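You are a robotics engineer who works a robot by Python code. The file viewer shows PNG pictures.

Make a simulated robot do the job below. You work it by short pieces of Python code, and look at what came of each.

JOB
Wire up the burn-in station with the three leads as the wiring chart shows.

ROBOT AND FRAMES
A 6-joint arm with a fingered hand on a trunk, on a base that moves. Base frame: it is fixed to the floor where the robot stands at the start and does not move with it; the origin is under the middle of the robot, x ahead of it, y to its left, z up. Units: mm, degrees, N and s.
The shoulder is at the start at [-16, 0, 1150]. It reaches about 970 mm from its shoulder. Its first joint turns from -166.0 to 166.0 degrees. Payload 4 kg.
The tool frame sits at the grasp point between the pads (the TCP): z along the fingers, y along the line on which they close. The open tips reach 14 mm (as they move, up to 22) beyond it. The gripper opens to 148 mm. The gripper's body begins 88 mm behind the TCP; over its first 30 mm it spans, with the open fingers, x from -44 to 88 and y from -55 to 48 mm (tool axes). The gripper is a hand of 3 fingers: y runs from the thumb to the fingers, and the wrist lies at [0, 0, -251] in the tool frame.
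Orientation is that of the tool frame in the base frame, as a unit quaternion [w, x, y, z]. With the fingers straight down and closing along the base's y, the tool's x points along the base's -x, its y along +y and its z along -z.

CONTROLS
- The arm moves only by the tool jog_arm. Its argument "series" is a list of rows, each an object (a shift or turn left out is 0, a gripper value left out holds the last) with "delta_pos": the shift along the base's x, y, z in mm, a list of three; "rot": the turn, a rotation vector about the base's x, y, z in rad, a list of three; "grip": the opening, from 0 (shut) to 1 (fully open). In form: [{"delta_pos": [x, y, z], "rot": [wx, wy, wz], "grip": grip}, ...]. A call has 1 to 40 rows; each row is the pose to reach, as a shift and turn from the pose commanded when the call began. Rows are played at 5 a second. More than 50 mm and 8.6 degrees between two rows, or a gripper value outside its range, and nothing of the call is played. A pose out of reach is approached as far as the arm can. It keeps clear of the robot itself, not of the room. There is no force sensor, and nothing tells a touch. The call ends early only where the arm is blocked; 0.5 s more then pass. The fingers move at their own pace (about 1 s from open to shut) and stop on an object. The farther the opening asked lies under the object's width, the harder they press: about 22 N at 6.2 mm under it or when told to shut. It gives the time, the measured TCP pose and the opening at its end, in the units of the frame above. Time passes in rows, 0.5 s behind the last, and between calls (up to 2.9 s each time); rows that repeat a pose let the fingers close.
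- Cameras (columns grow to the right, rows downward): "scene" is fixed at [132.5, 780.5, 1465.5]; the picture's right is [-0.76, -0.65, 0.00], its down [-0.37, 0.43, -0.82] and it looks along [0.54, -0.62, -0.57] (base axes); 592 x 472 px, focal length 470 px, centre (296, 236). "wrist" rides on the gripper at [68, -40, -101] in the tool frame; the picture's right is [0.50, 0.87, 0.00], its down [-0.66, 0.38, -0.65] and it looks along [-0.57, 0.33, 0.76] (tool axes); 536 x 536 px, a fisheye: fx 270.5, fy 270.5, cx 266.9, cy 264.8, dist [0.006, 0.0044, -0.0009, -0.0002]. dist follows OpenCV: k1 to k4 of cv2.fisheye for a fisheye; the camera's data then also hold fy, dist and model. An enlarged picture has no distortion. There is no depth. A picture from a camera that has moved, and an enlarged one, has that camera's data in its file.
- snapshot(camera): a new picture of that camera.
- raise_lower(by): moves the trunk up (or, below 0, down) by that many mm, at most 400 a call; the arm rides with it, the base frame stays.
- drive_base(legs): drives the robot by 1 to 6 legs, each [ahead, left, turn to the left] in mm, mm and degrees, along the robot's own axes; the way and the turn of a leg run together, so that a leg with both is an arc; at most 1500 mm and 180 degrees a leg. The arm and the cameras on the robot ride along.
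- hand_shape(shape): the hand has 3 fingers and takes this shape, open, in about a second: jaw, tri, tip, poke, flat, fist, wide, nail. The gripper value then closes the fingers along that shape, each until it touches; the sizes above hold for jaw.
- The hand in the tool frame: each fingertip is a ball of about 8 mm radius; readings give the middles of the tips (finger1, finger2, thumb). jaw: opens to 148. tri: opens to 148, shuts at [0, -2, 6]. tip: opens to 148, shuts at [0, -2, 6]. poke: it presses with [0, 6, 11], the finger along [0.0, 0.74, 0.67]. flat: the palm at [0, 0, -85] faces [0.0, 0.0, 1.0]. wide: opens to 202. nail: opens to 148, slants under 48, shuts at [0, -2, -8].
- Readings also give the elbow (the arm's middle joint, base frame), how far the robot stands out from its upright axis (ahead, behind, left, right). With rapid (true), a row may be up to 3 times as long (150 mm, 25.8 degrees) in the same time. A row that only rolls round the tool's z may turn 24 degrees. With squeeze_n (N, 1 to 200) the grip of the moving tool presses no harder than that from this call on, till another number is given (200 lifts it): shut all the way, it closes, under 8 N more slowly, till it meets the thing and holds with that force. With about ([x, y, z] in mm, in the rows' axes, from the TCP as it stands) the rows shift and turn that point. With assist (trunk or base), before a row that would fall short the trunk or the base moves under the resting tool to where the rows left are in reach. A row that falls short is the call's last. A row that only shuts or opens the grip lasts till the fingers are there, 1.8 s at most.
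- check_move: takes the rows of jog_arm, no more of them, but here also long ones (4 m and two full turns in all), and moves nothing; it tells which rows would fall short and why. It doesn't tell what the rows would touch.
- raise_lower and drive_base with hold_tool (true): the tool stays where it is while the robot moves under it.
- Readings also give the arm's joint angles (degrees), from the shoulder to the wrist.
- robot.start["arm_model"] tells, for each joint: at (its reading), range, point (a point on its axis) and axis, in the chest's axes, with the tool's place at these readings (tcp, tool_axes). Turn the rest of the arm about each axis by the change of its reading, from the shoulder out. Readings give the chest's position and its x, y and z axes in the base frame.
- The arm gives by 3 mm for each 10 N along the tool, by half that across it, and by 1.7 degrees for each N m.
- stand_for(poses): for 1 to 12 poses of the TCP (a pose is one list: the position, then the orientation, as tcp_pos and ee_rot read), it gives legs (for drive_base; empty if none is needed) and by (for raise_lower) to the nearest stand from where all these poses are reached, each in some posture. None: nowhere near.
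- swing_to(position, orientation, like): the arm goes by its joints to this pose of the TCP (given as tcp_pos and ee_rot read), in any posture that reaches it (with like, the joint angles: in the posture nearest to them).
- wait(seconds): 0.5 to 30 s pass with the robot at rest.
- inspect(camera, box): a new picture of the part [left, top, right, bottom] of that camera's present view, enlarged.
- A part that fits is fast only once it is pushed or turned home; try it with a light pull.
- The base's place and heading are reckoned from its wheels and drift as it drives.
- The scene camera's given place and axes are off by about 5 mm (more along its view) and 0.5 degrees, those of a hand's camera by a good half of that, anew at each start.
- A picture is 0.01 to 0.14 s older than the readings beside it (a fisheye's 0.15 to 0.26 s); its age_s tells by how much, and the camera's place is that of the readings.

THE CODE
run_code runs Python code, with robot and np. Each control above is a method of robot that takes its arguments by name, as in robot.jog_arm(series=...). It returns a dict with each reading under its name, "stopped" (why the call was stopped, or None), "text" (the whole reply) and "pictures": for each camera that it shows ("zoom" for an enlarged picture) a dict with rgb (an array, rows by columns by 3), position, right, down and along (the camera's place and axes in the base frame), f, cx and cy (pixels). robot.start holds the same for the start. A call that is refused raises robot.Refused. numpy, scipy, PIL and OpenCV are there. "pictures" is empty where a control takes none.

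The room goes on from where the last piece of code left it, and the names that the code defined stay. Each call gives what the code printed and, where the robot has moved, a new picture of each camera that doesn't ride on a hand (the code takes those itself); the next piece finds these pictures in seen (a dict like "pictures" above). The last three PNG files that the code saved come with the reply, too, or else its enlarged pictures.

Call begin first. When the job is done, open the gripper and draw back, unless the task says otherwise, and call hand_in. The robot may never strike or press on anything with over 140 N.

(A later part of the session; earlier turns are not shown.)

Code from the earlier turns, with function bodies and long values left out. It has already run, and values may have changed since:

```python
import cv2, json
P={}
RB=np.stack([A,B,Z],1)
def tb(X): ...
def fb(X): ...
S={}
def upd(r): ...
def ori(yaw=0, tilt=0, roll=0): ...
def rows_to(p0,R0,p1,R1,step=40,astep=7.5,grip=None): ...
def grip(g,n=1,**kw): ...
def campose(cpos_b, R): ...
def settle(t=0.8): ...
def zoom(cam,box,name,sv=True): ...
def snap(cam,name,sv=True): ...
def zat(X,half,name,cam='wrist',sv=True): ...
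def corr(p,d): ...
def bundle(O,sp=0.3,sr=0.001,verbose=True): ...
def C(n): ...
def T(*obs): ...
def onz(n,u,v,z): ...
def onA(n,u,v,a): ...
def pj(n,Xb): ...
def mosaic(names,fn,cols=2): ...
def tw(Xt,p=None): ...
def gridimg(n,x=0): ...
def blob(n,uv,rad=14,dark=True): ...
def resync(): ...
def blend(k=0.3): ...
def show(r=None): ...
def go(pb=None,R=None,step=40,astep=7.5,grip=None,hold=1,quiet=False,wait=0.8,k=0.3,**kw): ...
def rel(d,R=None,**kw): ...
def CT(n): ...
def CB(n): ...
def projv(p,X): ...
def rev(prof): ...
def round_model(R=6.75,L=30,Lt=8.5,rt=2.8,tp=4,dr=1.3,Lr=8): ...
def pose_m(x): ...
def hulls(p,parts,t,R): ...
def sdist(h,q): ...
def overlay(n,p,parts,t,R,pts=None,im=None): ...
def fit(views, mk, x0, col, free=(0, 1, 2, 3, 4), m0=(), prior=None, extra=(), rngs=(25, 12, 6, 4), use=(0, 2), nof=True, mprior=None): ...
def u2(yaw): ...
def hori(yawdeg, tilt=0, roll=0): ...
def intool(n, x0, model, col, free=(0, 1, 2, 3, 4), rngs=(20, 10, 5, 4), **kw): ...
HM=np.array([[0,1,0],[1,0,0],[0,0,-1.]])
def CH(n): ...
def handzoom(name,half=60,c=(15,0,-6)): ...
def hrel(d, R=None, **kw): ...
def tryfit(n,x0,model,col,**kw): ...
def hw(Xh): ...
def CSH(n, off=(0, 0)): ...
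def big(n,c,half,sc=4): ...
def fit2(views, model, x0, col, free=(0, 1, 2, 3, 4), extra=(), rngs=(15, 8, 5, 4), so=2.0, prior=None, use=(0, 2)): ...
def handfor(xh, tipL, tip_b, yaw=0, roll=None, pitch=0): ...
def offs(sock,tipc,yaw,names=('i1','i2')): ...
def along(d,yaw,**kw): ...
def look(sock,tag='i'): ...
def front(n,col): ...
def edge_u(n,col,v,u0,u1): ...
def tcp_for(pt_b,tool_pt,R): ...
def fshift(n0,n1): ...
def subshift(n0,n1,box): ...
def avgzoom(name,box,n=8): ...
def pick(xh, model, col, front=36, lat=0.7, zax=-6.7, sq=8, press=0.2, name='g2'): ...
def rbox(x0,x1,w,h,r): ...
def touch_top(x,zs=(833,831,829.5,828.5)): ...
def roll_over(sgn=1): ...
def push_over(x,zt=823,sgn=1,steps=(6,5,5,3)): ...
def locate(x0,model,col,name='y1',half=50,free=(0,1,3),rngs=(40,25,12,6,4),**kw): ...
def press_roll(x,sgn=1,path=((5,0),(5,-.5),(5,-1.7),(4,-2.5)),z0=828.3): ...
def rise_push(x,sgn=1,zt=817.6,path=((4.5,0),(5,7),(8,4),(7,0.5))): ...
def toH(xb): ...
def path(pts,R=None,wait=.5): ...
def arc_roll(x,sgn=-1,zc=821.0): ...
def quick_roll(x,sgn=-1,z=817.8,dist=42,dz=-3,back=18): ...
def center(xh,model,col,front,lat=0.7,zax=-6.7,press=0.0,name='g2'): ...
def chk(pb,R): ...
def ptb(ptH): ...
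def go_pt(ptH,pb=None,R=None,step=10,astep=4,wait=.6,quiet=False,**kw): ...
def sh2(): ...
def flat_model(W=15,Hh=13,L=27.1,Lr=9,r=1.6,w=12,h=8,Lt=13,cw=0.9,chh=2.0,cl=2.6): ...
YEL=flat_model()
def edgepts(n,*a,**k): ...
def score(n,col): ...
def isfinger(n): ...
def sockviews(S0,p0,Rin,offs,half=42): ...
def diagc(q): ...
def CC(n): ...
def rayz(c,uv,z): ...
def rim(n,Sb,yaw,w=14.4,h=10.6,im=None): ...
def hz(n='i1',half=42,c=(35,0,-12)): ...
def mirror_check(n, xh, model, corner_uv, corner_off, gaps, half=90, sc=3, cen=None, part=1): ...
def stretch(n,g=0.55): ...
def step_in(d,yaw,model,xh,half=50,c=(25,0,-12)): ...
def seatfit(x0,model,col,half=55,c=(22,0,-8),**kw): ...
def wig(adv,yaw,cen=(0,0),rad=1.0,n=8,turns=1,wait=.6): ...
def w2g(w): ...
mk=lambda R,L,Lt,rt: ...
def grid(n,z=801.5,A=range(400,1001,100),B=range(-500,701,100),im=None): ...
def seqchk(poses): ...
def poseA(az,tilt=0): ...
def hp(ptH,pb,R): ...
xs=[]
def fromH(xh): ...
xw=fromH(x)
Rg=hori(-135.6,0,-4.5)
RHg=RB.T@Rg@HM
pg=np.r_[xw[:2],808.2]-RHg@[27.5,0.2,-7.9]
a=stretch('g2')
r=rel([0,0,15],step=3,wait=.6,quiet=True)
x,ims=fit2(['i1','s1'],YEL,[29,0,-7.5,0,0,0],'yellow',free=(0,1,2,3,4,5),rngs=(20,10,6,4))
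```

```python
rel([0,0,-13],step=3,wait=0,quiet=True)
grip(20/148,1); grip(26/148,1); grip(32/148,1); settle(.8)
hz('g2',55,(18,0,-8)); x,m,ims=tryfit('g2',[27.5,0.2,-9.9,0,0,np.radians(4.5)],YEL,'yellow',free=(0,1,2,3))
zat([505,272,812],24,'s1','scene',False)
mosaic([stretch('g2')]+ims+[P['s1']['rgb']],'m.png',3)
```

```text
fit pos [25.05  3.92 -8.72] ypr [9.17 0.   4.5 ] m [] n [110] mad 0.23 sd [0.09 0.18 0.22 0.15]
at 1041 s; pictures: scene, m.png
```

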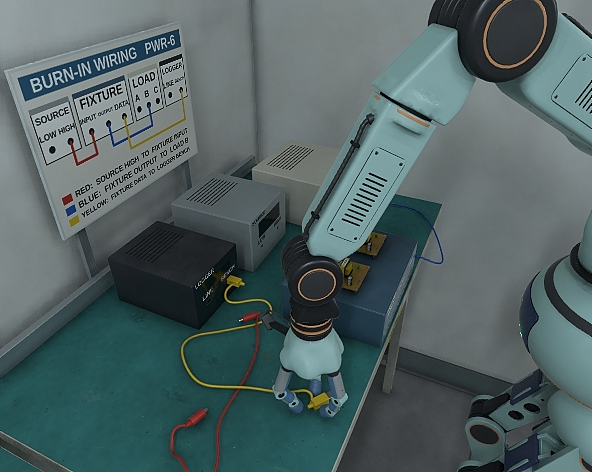

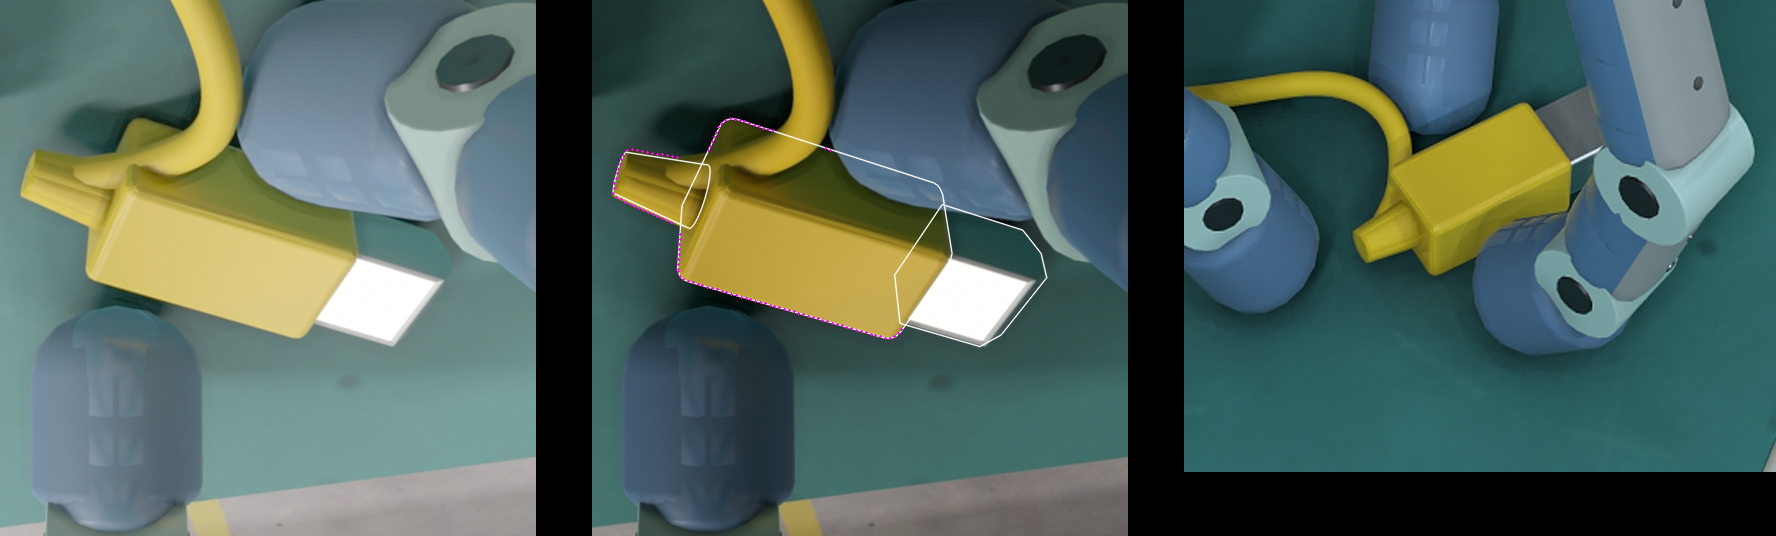

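```python
xw=fromH(x); print(xw[:3],np.degrees(xw[3:]))
Rg=hori(np.degrees(xw[3]),0,-1); RHg=RB.T@Rg@HM
pg=np.r_[xw[:2],808.2]-RHg@[28,0.2,-6.6]
go(pg+[0,0,1.5],Rg,step=2,astep=2,wait=0,quiet=True,k=0)
go(pg,Rg,wait=.5,k=0)
grip(24/148,1,squeeze_n=10); r=grip(14/148,2,squeeze_n=10); r=settle(.5); print(r['width'],r['fingertips'])
r=rel([0,0,12],step=3,wait=.6,quiet=True); print(r['width'],r['fingertips'])
hz('i1',50,(20,0,-6)); zat([505,272,825],24,'s1','scene',False)
mosaic([stretch('i1'),P['s1']['rgb']],'m.png',2)
```

```text
[497.27 261.4  808.19] [-126.46    0.72    0.06]
t 1043.0 tcp [514.38 284.64 814.1 ] err [ 0.54  0.68 -0.7 ] rot err [ 0.27 -0.08 -0.05] y [-0.59 -0.8  -0.  ] z [-0.01  0.02 -1.  ] w 31.0 stop None J [-39.1, 47.1, 0.0, 100.4, -5.5, 28.0, 170.5]
22.6 [[13.0, 4.9, 3.6], [-14.7, 6.9, 4.4], [-0.2, -14.1, 2.9]]
17.2 [[13.3, 4.4, 3.0], [-12.6, 8.1, 5.8], [0.6, -12.2, 4.4]]
at 1047 s; pictures: scene, m.png
```

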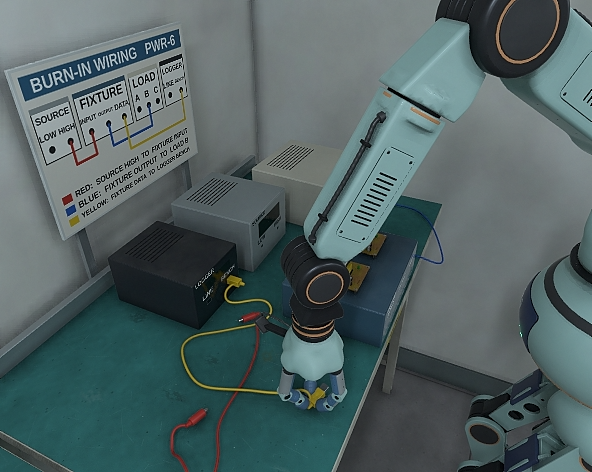

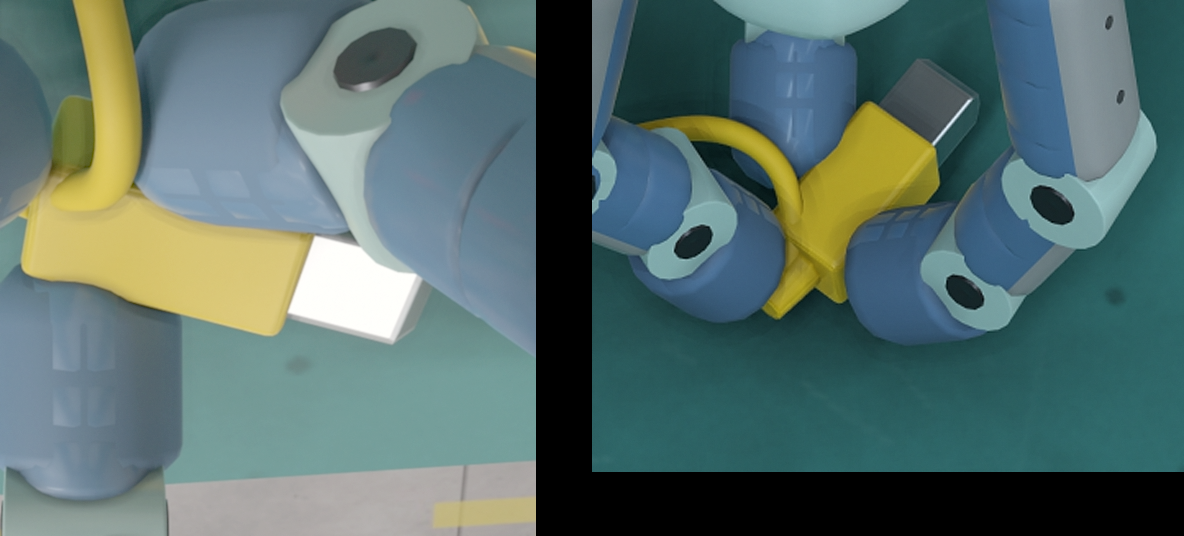

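```python
go([512,205,826],hori(-130),step=8,wait=0,quiet=True)
go([512,205,816.5],hori(-130),step=3,wait=.5)
grip(20/148,1); grip(26/148,1); grip(32/148,1); settle(.8)
hz('g2',65,(12,0,-8)); x,m,ims=tryfit('g2',[25,3,-8.5,0.2,0,0],YEL,'yellow',free=(0,1,2,3),rngs=(40,25,12,6,4))
zat([505,195,812],28,'s1','scene',False)
mosaic([stretch('g2')]+ims+[P['s1']['rgb']],'m.png',3)
```

```text
t 1051.2 tcp [511.92 205.66 816.5 ] err [-0.08  0.66  0.  ] rot err [0.16 0.05 0.1 ] y [-0.64 -0.77 -0.  ] z [-0.  0. -1.] w 17.1 stop None J [-32.3, 42.7, 0.0, 110.9, -8.1, 21.7, 169.8]
fit pos [22.37  5.84 -7.51] ypr [17.02  0.    0.  ] m [] n [102] mad 0.27 sd [0.1  0.2  0.25 0.19]
at 1054 s; pictures: scene, m.png
```

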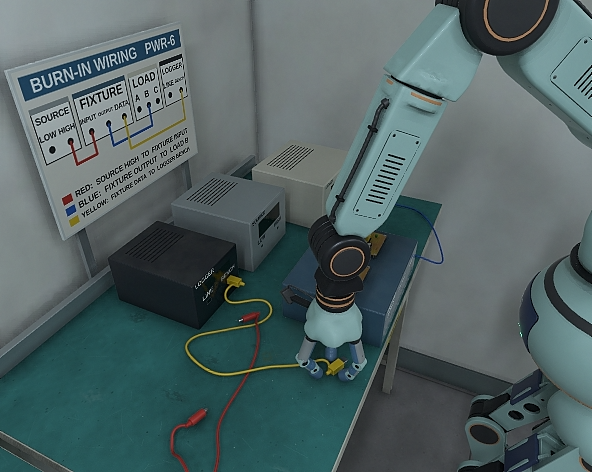

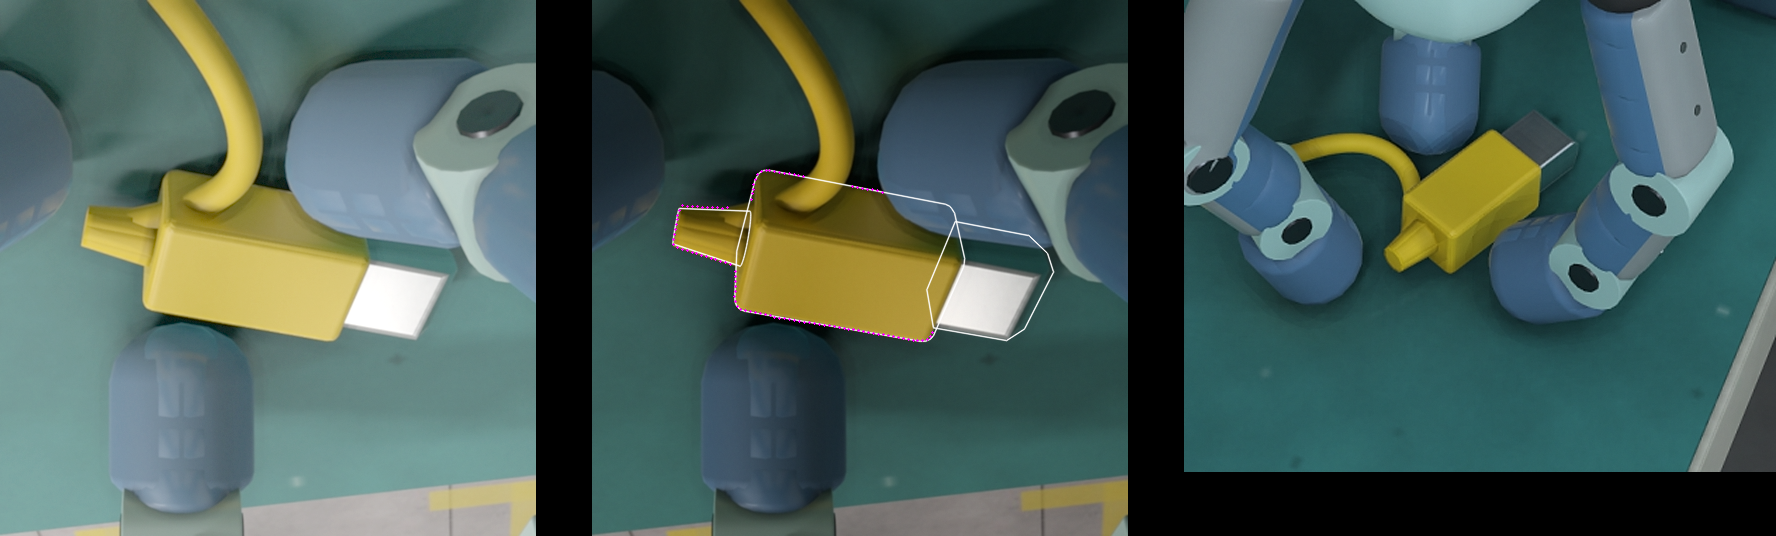

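```python
xw=fromH(x); piv=xw[:3]-33*u2(xw[3]); print(xw[:3],np.degrees(xw[3]),piv)
rel([0,0,35],step=10,wait=0,quiet=True)
a0=np.degrees(xw[3])+38
st=piv+40*u2(np.radians(a0))
go([st[0],st[1],850],hori(-60),grip=0,wait=0,quiet=True,squeeze_n=8)
go([st[0],st[1],818],hori(-60),step=8,wait=.5)
print(S['r']['fingertips'])
zat([505,200,812],30,'s1','scene',False); a=P['s1']['rgb'].copy()
pts=[np.r_[(piv+40*u2(np.radians(t)))[:2],817.5] for t in np.arange(a0,a0-85,-6)]
path(pts)
zat([505,215,812],30,'s1','scene',False); handzoom('g2',80,c=(0,0,-8))
mosaic([a,P['s1']['rgb'],stretch('g2')],'m.png',3)
```

```text
[502.08 184.31 808.97] -112.9490487827172 [514.95 214.7  808.97]
t 1059.6 tcp [525.87 175.97 817.3 ] err [ 0.54 -0.1  -0.7 ] rot err [-0.03  0.23 -0.1 ] y [ 0.5  -0.87 -0.  ] z [-0. -0. -1.] w 0.0 stop None J [-28.4, 42.1, 0.0, 111.6, -7.4, 21.4, 95.5]
[[6.9, 2.5, 5.9], [-4.7, 3.1, 7.7], [0.1, -5.8, 6.0]]
at 1063 s; pictures: scene, m.png
```

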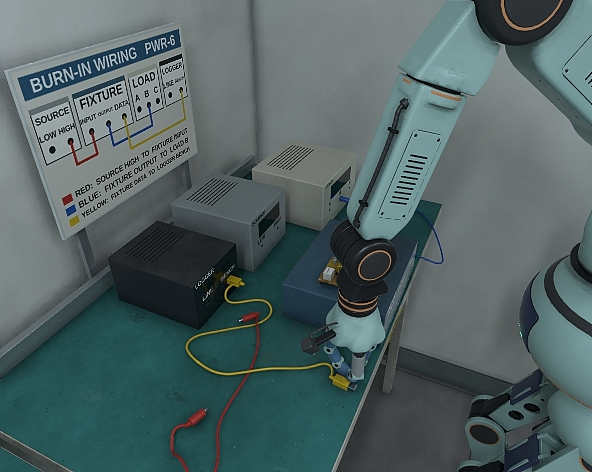

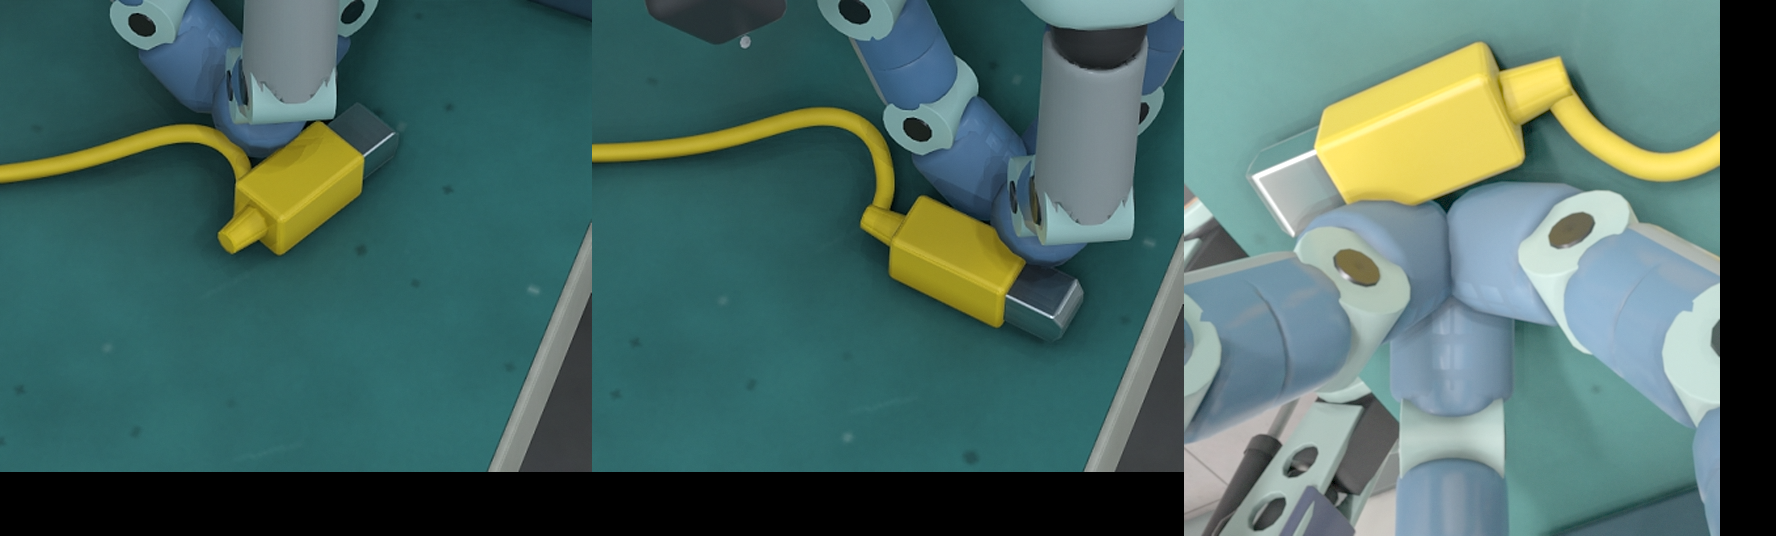

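```python
f0=onz('s1',420,292,808); r0=onz('s1',305,235,808); print(f0,r0,np.degrees(np.arctan2(*(f0-r0)[[1,0]])),tb(S['cp']))
d=(f0-r0)/np.linalg.norm(f0-r0); piv=f0-33*d; c=tb(S['cp']); v=c-piv; a0=np.degrees(np.arctan2(v[1],v[0])); rad=np.hypot(*v[:2]); print(a0,rad)
path([np.r_[(piv+(rad-0.12*(a0-t))*u2(np.radians(t)))[:2],817.5] for t in np.arange(a0-5,a0-41,-5)])
rel([-3,-4,40],step=10,wait=0,quiet=True)
go([510,220,868],hori(40),grip=28/148,wait=0,quiet=True)
go([510,222,868],hori(135),wait=.7)
handzoom('g1',70,c=(15,0,-60)); zat([500,230,810],24,'s1','scene',False)
mosaic([stretch('g1'),P['s1']['rgb']],'m.png',2)
```

```text
[471.16 224.16 808.  ] [498.59 220.78 808.  ] 172.97873917344063 [477.62 200.33 817.5 ]
-143.03312006935812 32.91888427907532
t 1074.4 tcp [509.85 220.93 867.8 ] err [-0.15 -1.07 -0.2 ] rot err [ 0.    0.   -0.07] y [-0.71  0.71  0.  ] z [ 0.  0. -1.] w 26.7 stop None J [-34.5, 36.6, 0.0, 110.5, -7.1, 28.2, -94.1]
at 1074 s; pictures: scene, m.png
```

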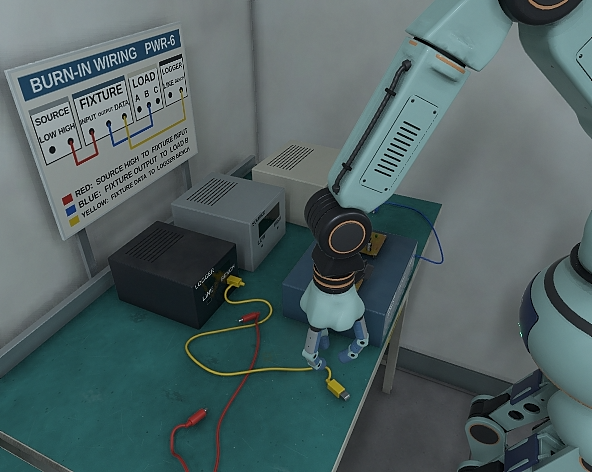

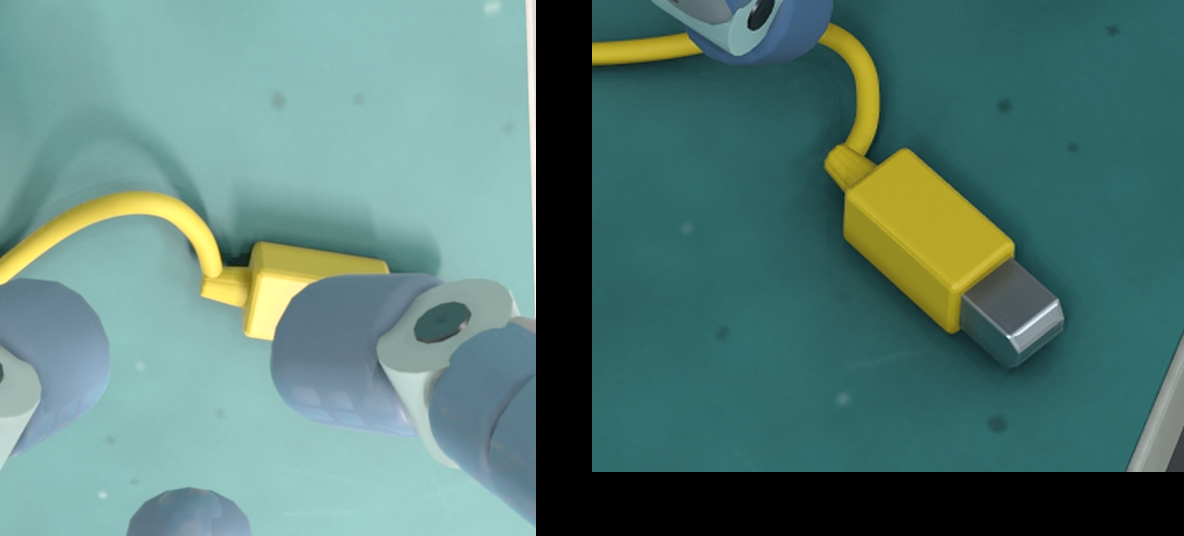

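```python
f0=onz('s1',385,280,808); r0=onz('s1',270,185,808); hd=np.arctan2(*(f0-r0)[[1,0]]); print(f0,np.degrees(hd))
x,ims=fit2(['g1','s1'],YEL,toH(np.r_[f0,hd,0,0]),'yellow',free=(0,1,3),rngs=(40,25,12,6,4))
xh,ims2=center(x,YEL,'yellow',29,lat=0.0,zax=-6.6)
handzoom('g2',50,c=(18,0,-6)); x,m,im3=tryfit('g2',[29,0,-6.6,0,0,0],YEL,'yellow',free=(0,1,2,3))
mosaic(ims+im3,'m.png',3)
```

```text
[477.61 241.05 808.  ] 158.48305818401218
fit pos [ 38.02   9.06 -59.94] ypr [20.98  0.    0.  ] off [-0.47 -1.06] n [55, 86] mad 0.17 sd [0.03 0.03 0.07]
fit pos [28.14 -0.5  -8.9 ] ypr [-0.06  0.    0.  ] m [] n [86] mad 0.16 sd [0.08 0.16 0.2  0.18]
t 1081.6 tcp [504.7  230.93 814.5 ] err [ 0.56  0.47 -0.3 ] rot err [ 0.    0.   -0.23] y [-0.91  0.41  0.  ] z [ 0.  0. -1.] w 27.1 stop None J [-35.5, 43.7, 0.0, 109.1, -9.0, 22.7, -111.9]
fit pos [28.8   0.04 -7.53] ypr [-0.16  0.    0.  ] m [] n [93] mad 0.13 sd [0.06 0.1  0.13 0.12]
at 1082 s; pictures: scene, m.png
```

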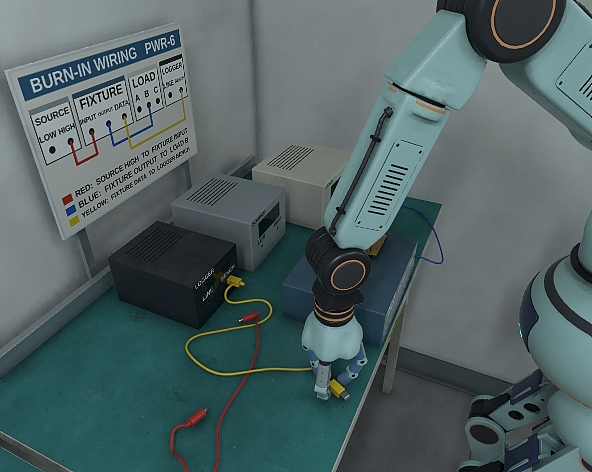

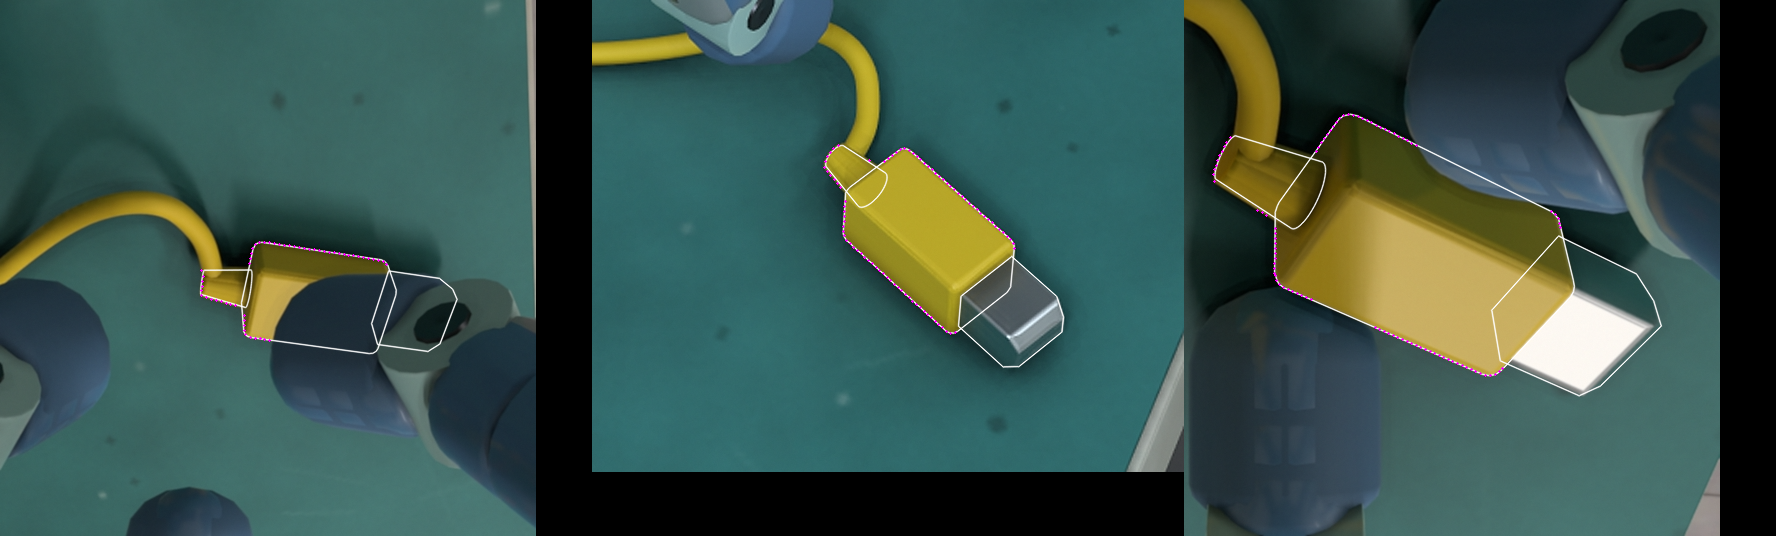

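```python
rel([0,0,-0.5],wait=0,quiet=True)
grip(22/148,1,squeeze_n=14); r=grip(13/148,2,squeeze_n=14); r=settle(.5); print(r['width'],r['fingertips'])
hz('g2',50,(18,0,-6)); a=stretch('g2')
r=rel([0,0,15],step=3,wait=.6,quiet=True); print(r['width'],r['fingertips'])
hz('i1',50,(20,0,-6)); zat([490,238,825],24,'s1','scene',False)
x,ims=fit2(['i1','s1'],YEL,[29,0,-7.5,0,0,0],'yellow',free=(0,1,2,3,4,5),rngs=(20,10,6,4))
mosaic([a,stretch('i1')]+ims,'m.png',2)
```

```text
19.7 [[12.4, 6.3, 3.9], [-12.6, 5.9, 4.0], [0.5, -12.9, 4.1]]
19.7 [[12.4, 6.3, 3.9], [-12.6, 5.9, 4.0], [0.5, -12.9, 4.1]]
fit pos [27.59  0.41 -6.16] ypr [-0.58  0.82 -0.52] off [-2.89 -0.4 ] n [58, 33] mad 0.22 sd [0.1  0.16 0.21 0.14 0.19 0.44]
at 1086 s; pictures: scene, m.png
```

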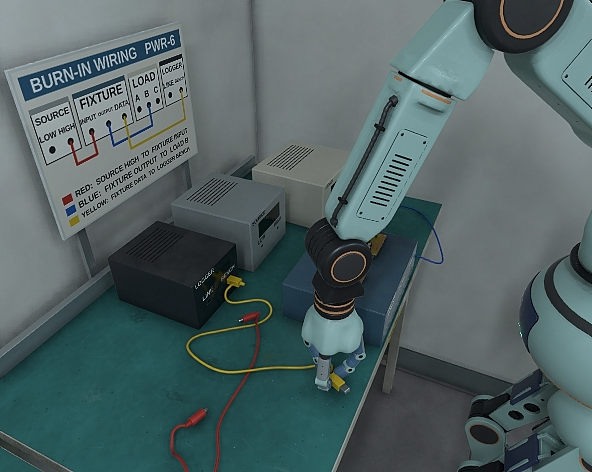

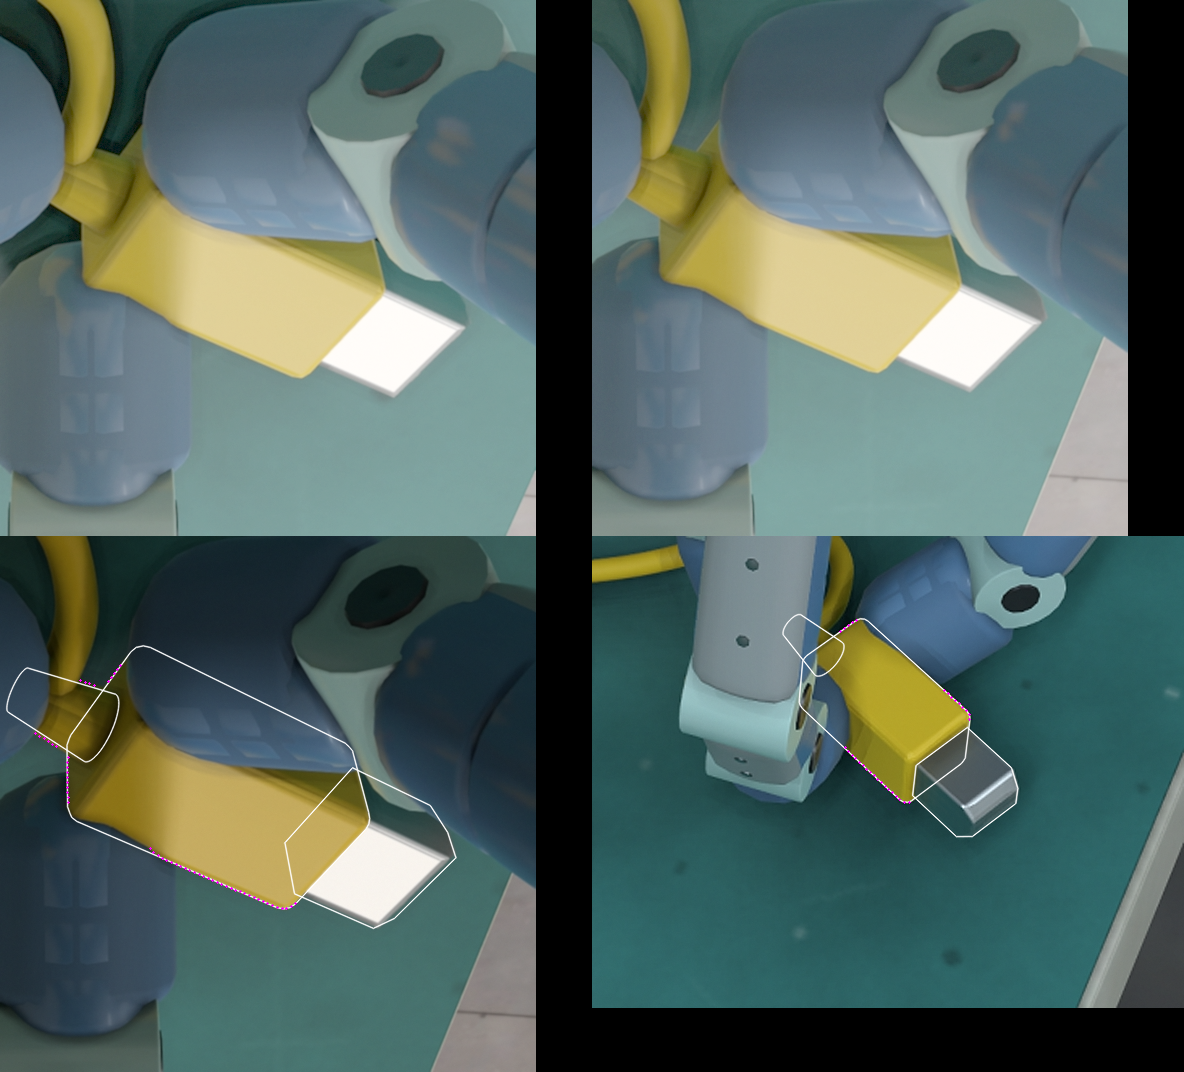

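```python
xhY=x.copy()
go([530,225,900],hori(150),step=15,wait=0,quiet=True)
go([620,210,1020],hori(130),step=15,wait=.6)
snap('scene','s',False); a=P['s']['rgb'][230:472,130:430].copy()
print(seqchk([([640,190,1120],hori(120)),([640,190,1200],hori(120)),([620,170,1260],hori(120))]).split('\n')[0])
go([650,190,1120],hori(120),step=12,wait=.6)
zat([690,180,860],70,'s1','scene',False)
mosaic([cv2.resize(a,None,fx=2,fy=2),P['s1']['rgb']],'m.png',2)
```

```text
t 1091.3 tcp [ 620.16  208.75 1020.6 ] err [ 0.16 -1.25  0.6 ] rot err [ 0.    0.   -0.05] y [-0.64  0.77  0.  ] z [ 0.  0. -1.] w 19.4 stop None J [-28.0, 30.9, 0.0, 87.5, -3.4, 56.5, -99.9]
every row is in reach
t 1094.1 tcp [ 650.71  190.83 1118.8 ] err [ 0.71  0.83 -1.2 ] rot err [ 0.   0.  -0.1] y [-0.5   0.87  0.  ] z [ 0.  0. -1.] w 19.5 stop None J [-25.2, 28.3, 0.0, 74.4, -2.6, 72.0, -93.8]
at 1094 s; pictures: scene, m.png
```

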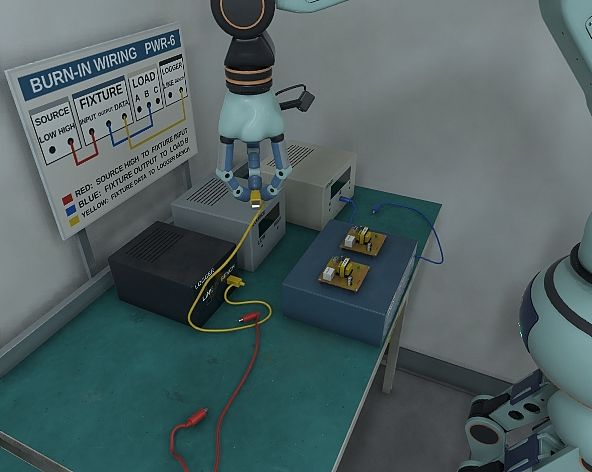

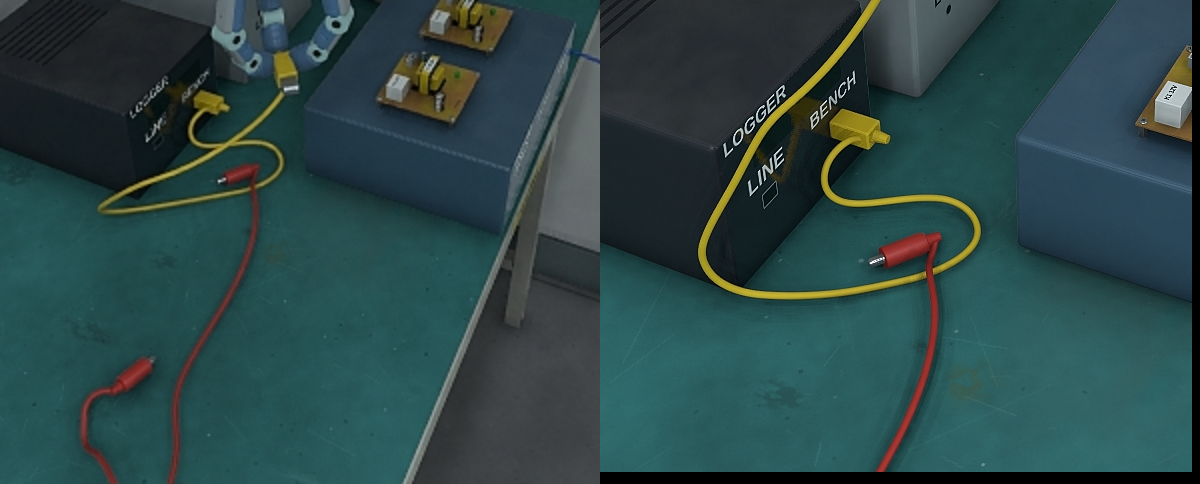

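```python
ims=[]
print(seqchk([([670,140,1200],hori(100)),([670,110,1260],hori(80)),([660,90,1300],hori(70)),([660,90,1340],hori(70))]).split('\n')[0])
for p,h in [([670,140,1200],100),([670,110,1250],80)]:
    go(p,hori(h),step=10,wait=.6); zat([690,170,860],60,'s1','scene',False); ims.append(P['s1']['rgb'].copy())
mosaic(ims,'m.png',2)
```

```text
every row is in reach
t 1097.1 tcp [ 668.93  139.73 1201.2 ] err [-1.07 -0.27  1.2 ] rot err [0.13 0.34 0.02] y [-0.17  0.98  0.  ] z [-0.01  0.   -1.  ] w 19.4 stop None J [-19.8, 26.6, 0.0, 63.6, -1.8, 84.4, -79.9]
t 1099.3 tcp [ 669.6   110.51 1250.6 ] err [-0.4   0.51  0.6 ] rot err [-0.08 -0.33  0.07] y [ 0.17  0.99 -0.  ] z [ 0.01 -0.   -1.  ] w 19.4 stop None J [-17.1, 25.3, 0.0, 57.5, -1.8, 91.6, -62.9]
at 1099 s; pictures: scene, m.png
```

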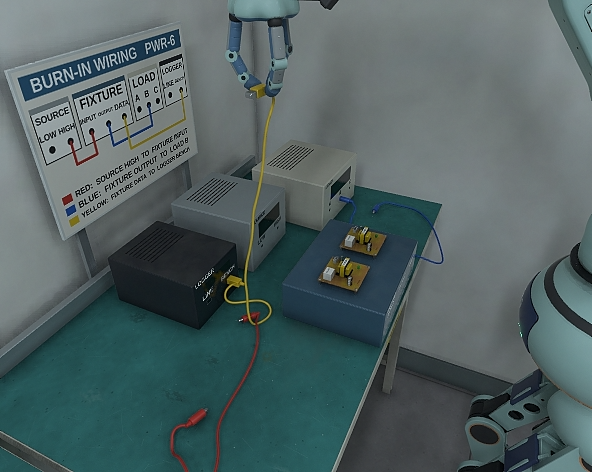

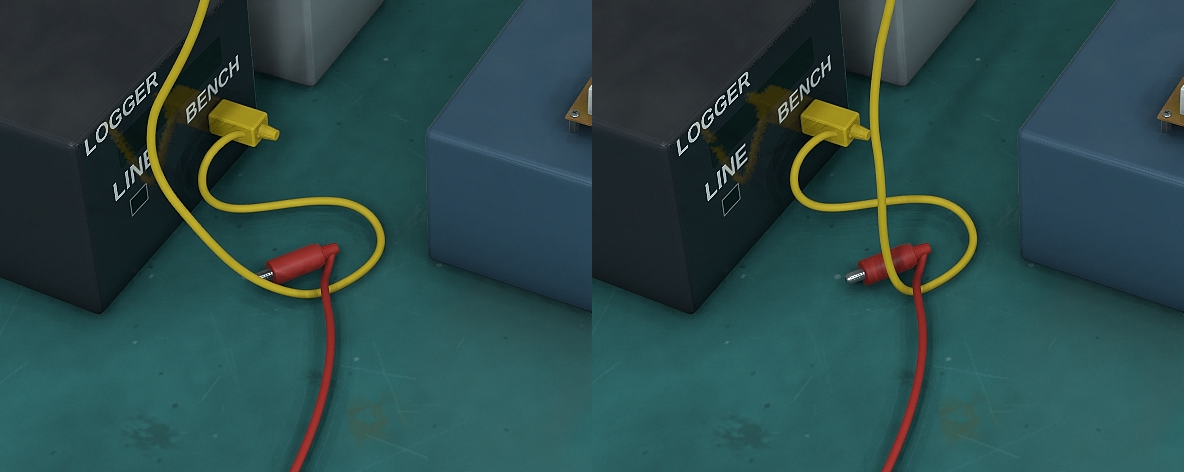

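```python
ims=[]
for p,h in [([670,90,1290],70),([665,70,1325],60),([660,60,1355],50)]:
    go(p,hori(h),step=8,wait=.8); zat([690,160,850],50,'s1','scene',False); ims.append(P['s1']['rgb'].copy())
mosaic(ims,'m.png',3)
```

```text
t 1101.8 tcp [ 669.65   88.55 1289.4 ] err [-0.35 -1.45 -0.6 ] rot err [-0.18  0.18 -0.01] y [ 0.34  0.94 -0.  ] z [-0. -0. -1.] w 19.3 stop None J [-15.1, 26.2, 0.0, 49.1, -1.7, 99.2, -55.0]
t 1104.2 tcp [ 665.14   71.74 1324.2 ] err [ 0.14  1.74 -0.8 ] rot err [-0.11  0.04  0.22] y [ 0.5   0.87 -0.  ] z [-0. -0. -1.] w 19.3 stop None J [-13.3, 26.6, 0.0, 42.3, -1.4, 105.3, -47.0]
t 1106.4 tcp [ 660.75   60.41 1354.2 ] err [ 0.75  0.41 -0.8 ] rot err [ 0.05 -0.15  0.23] y [0.64 0.77 0.  ] z [ 0.  0. -1.] w 19.3 stop None J [-12.2, 28.6, 0.0, 33.3, -1.4, 112.2, -38.4]
at 1107 s; pictures: scene, m.png
```

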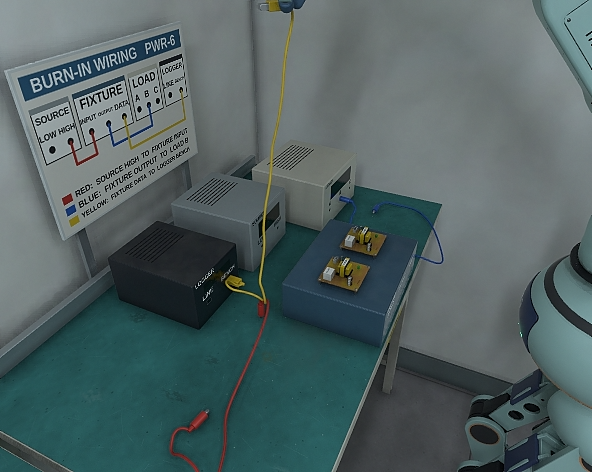

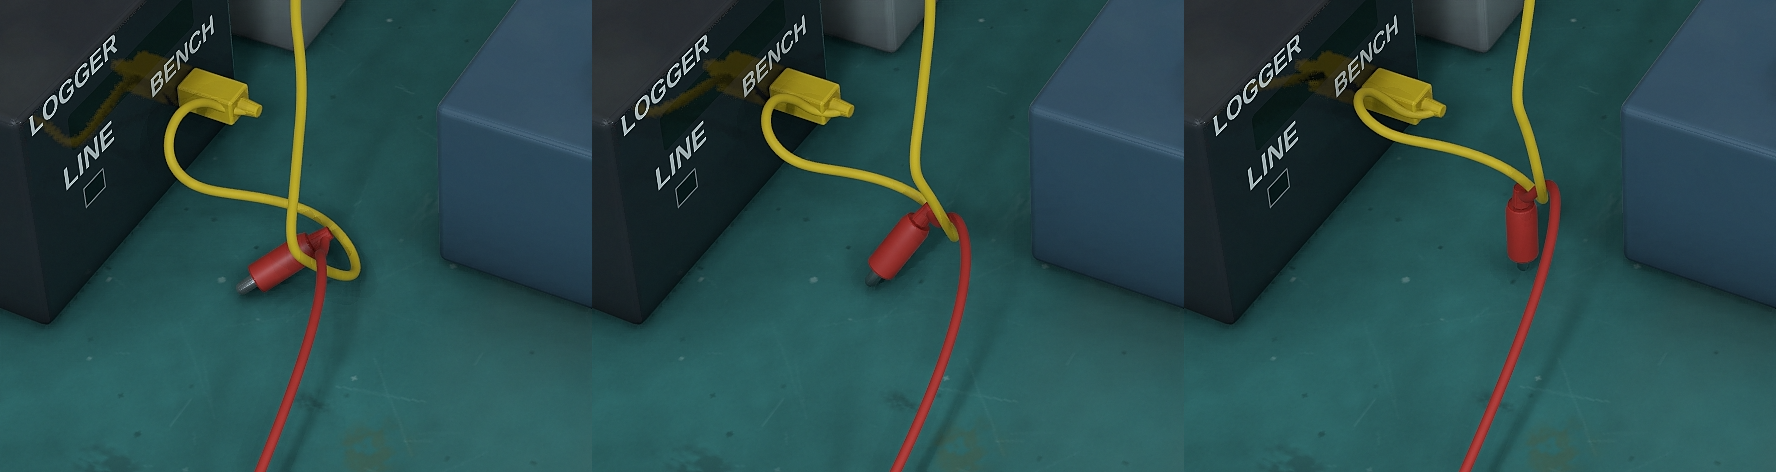

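```python
seq=[([560,-20,1250],hori(25)),([450,-90,1100],hori(0)),([385,-92,980],hori(0)),([385,-89,852],hori(0)),([425,-89,852],hori(0))]
print(seqchk(seq))
go([560,-20,1250],hori(25),step=12,wait=0,quiet=True)
go([470,-80,1120],hori(0),step=12,wait=.8)
snap('wrist','w',False); zat([600,30,900],110,'s1','scene',False)
mosaic([stretch('w'),P['s1']['rgb']],'m.png',2)
```

```text
would fall short: row 4 (row 4: joint 3 at its end (1 is at the shoulder); short by 127.0 mm and 0.0 degrees; another posture of the arm reaches the last pose; with assist the robot looks for a place from which the rows are in reach)
fingertips at the last pose, as now bent (base frame): [[435.0, 46.0, 848.0], [442.0, 21.0, 848.0], [422.0, 28.0, 848.0]]
t 1114.2 tcp [ 470.41  -80.58 1119.5 ] err [ 0.41 -0.58 -0.5 ] rot err [ 0.16 -0.02  0.26] y [1. 0. 0.] z [ 0.  0. -1.] w 19.2 stop None J [6.1, -5.9, 0.0, 122.7, 1.0, 57.4, -6.5]
at 1114 s; pictures: scene, m.png
```

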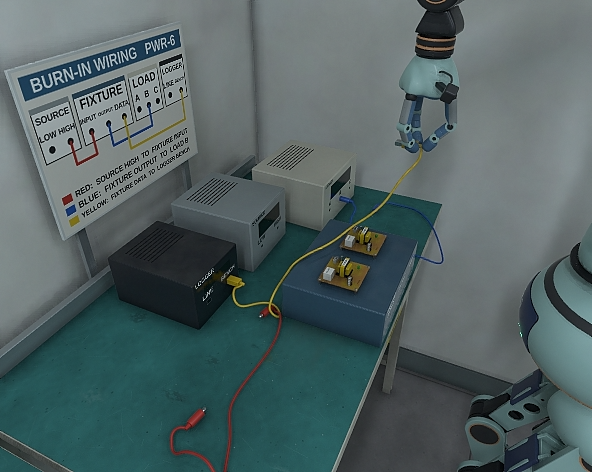

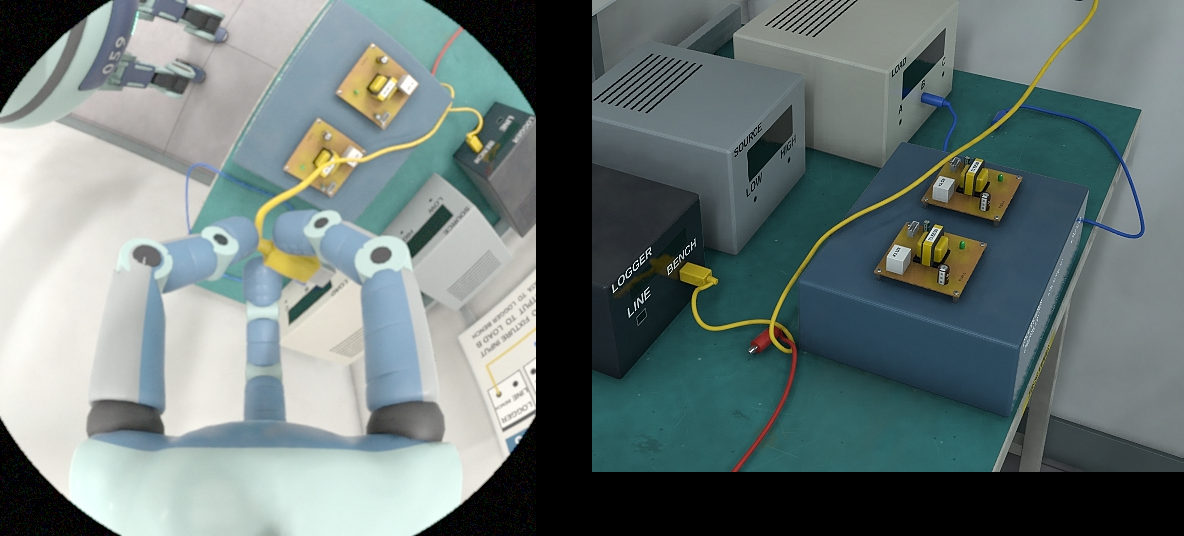

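```python
print(S['r']['fingertips'])
hz('i1',50,(20,0,-10)); zat(tb(S['p'])+[15,0,-10],30,'s1','scene',False); zat([670,130,830],26,'s2','scene',False); zat([670,130,830],35,'y1',sv=False)
mosaic([stretch('i1'),P['s1']['rgb'],stretch('y1'),P['s2']['rgb']],'m.png',2)
```

```text
[[12.8, 5.0, 4.5], [-12.7, 4.7, 4.3], [0.0, -12.6, 3.5]]
at 1114 s; pictures: m.png
```

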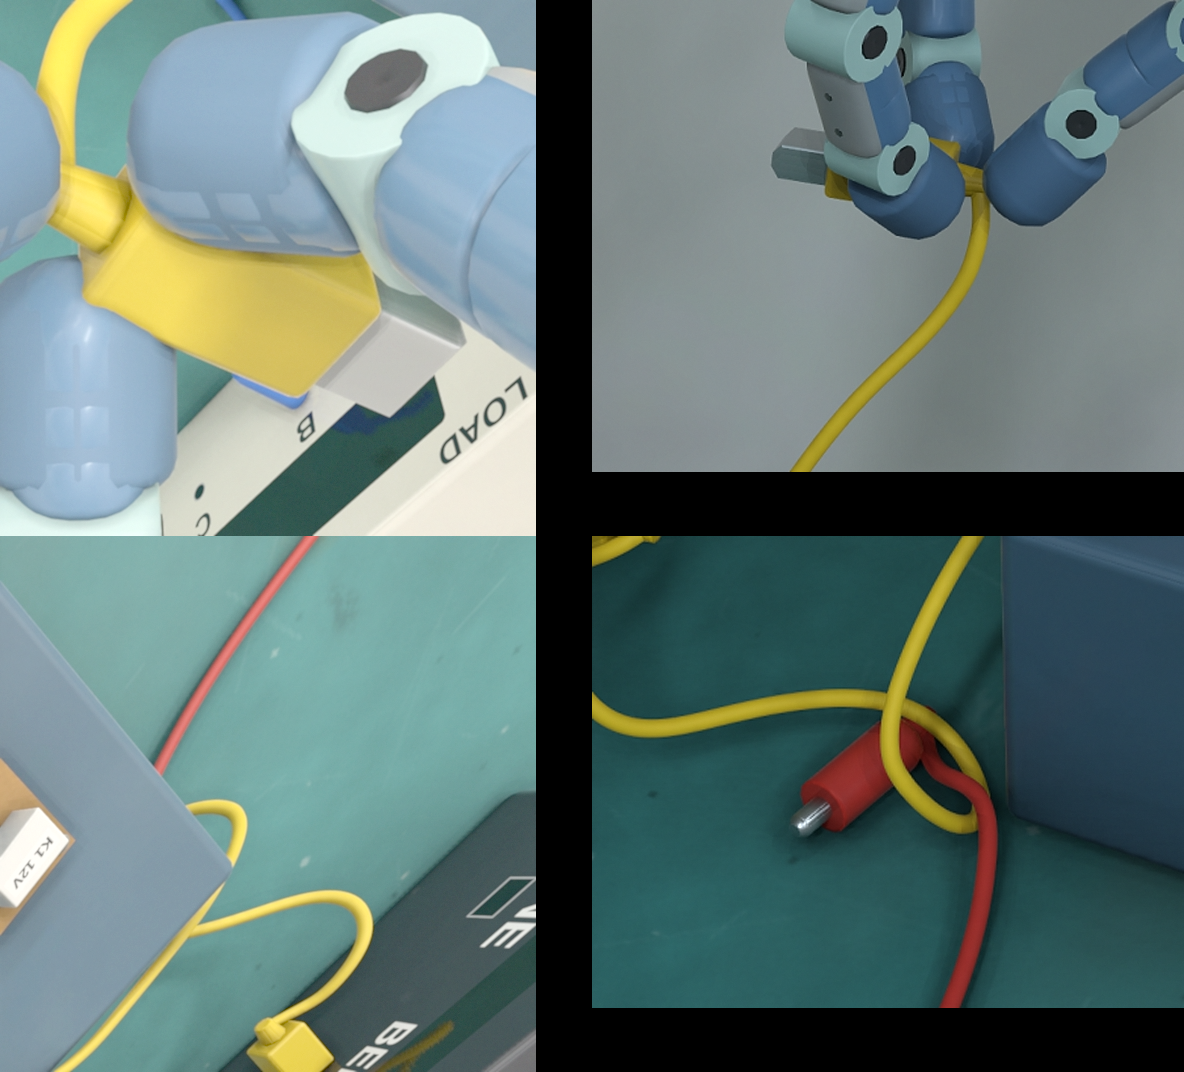

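```python
p0=S['p'].copy(); snap('wrist','w0',False)
r=upd(robot.drive_base(legs=[[-70,0,0]],hold_tool=True)); print(r['stopped'],r['robot x, y, heading']); settle(.8); resync(); print(tb(S['p']-p0))
print(seqchk([([385,-92,980],hori(0)),([385,-89,852],hori(0)),([425,-89,852],hori(0))]).split('\n')[0])
go([420,-95,1040],hori(0),step=10,wait=0,quiet=True)
go([385,-95,960],hori(0),step=10,wait=.8)
snap('wrist','w',False); zat([560,20,880],100,'s1','scene',False)
mosaic([stretch('w'),P['s1']['rgb']],'m.png',2)
```

```text
None [78.1, -28.8, 16.3]
[0.36 1.25 1.2 ]
every row is in reach
t 1122.7 tcp [384.83 -96.41 960.1 ] err [-0.17 -1.41  0.1 ] rot err [ 0.16 -0.02  0.26] y [1. 0. 0.] z [ 0.  0. -1.] w 19.2 stop None J [8.6, 10.5, 0.0, 136.1, 2.3, 27.6, -10.6]
at 1123 s; pictures: scene, m.png
```

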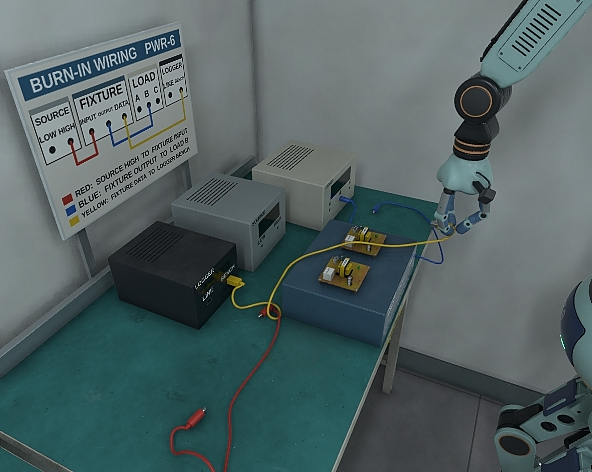

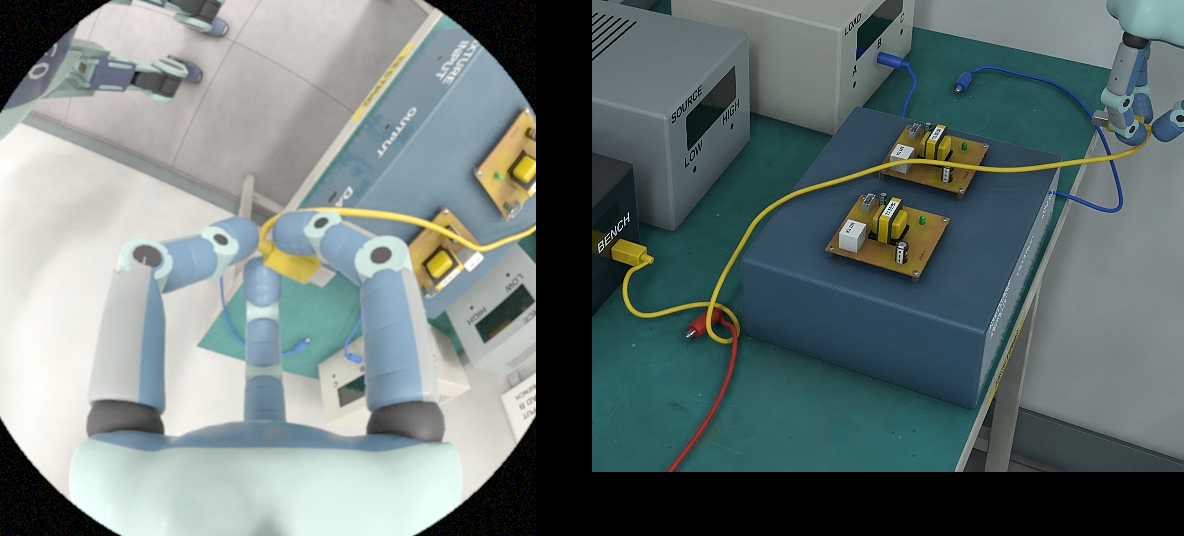

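```python
go([383,-100,900],hori(0),step=8,wait=.7,quiet=True)
zat([452,-89,846],45,'k1',sv=False); snap('wrist','w',False); a=stretch('w')
go([385,-92,856],hori(0),step=8,wait=.8)
zat([452,-89,846],55,'k2',sv=False); zat([440,-70,870],45,'s1','scene',False)
mosaic([a,stretch('k1'),stretch('k2'),P['s1']['rgb']],'m.png',2)
```

```text
t 1128.0 tcp [385.03 -93.55 855.6 ] err [ 0.03 -1.55 -0.4 ] rot err [ 0.    0.   -0.15] y [ 1. -0.  0.] z [ 0.  0. -1.] w 19.2 stop None J [7.6, 27.9, 0.0, 136.5, 4.3, 9.7, -11.4]
at 1128 s; pictures: scene, m.png
```

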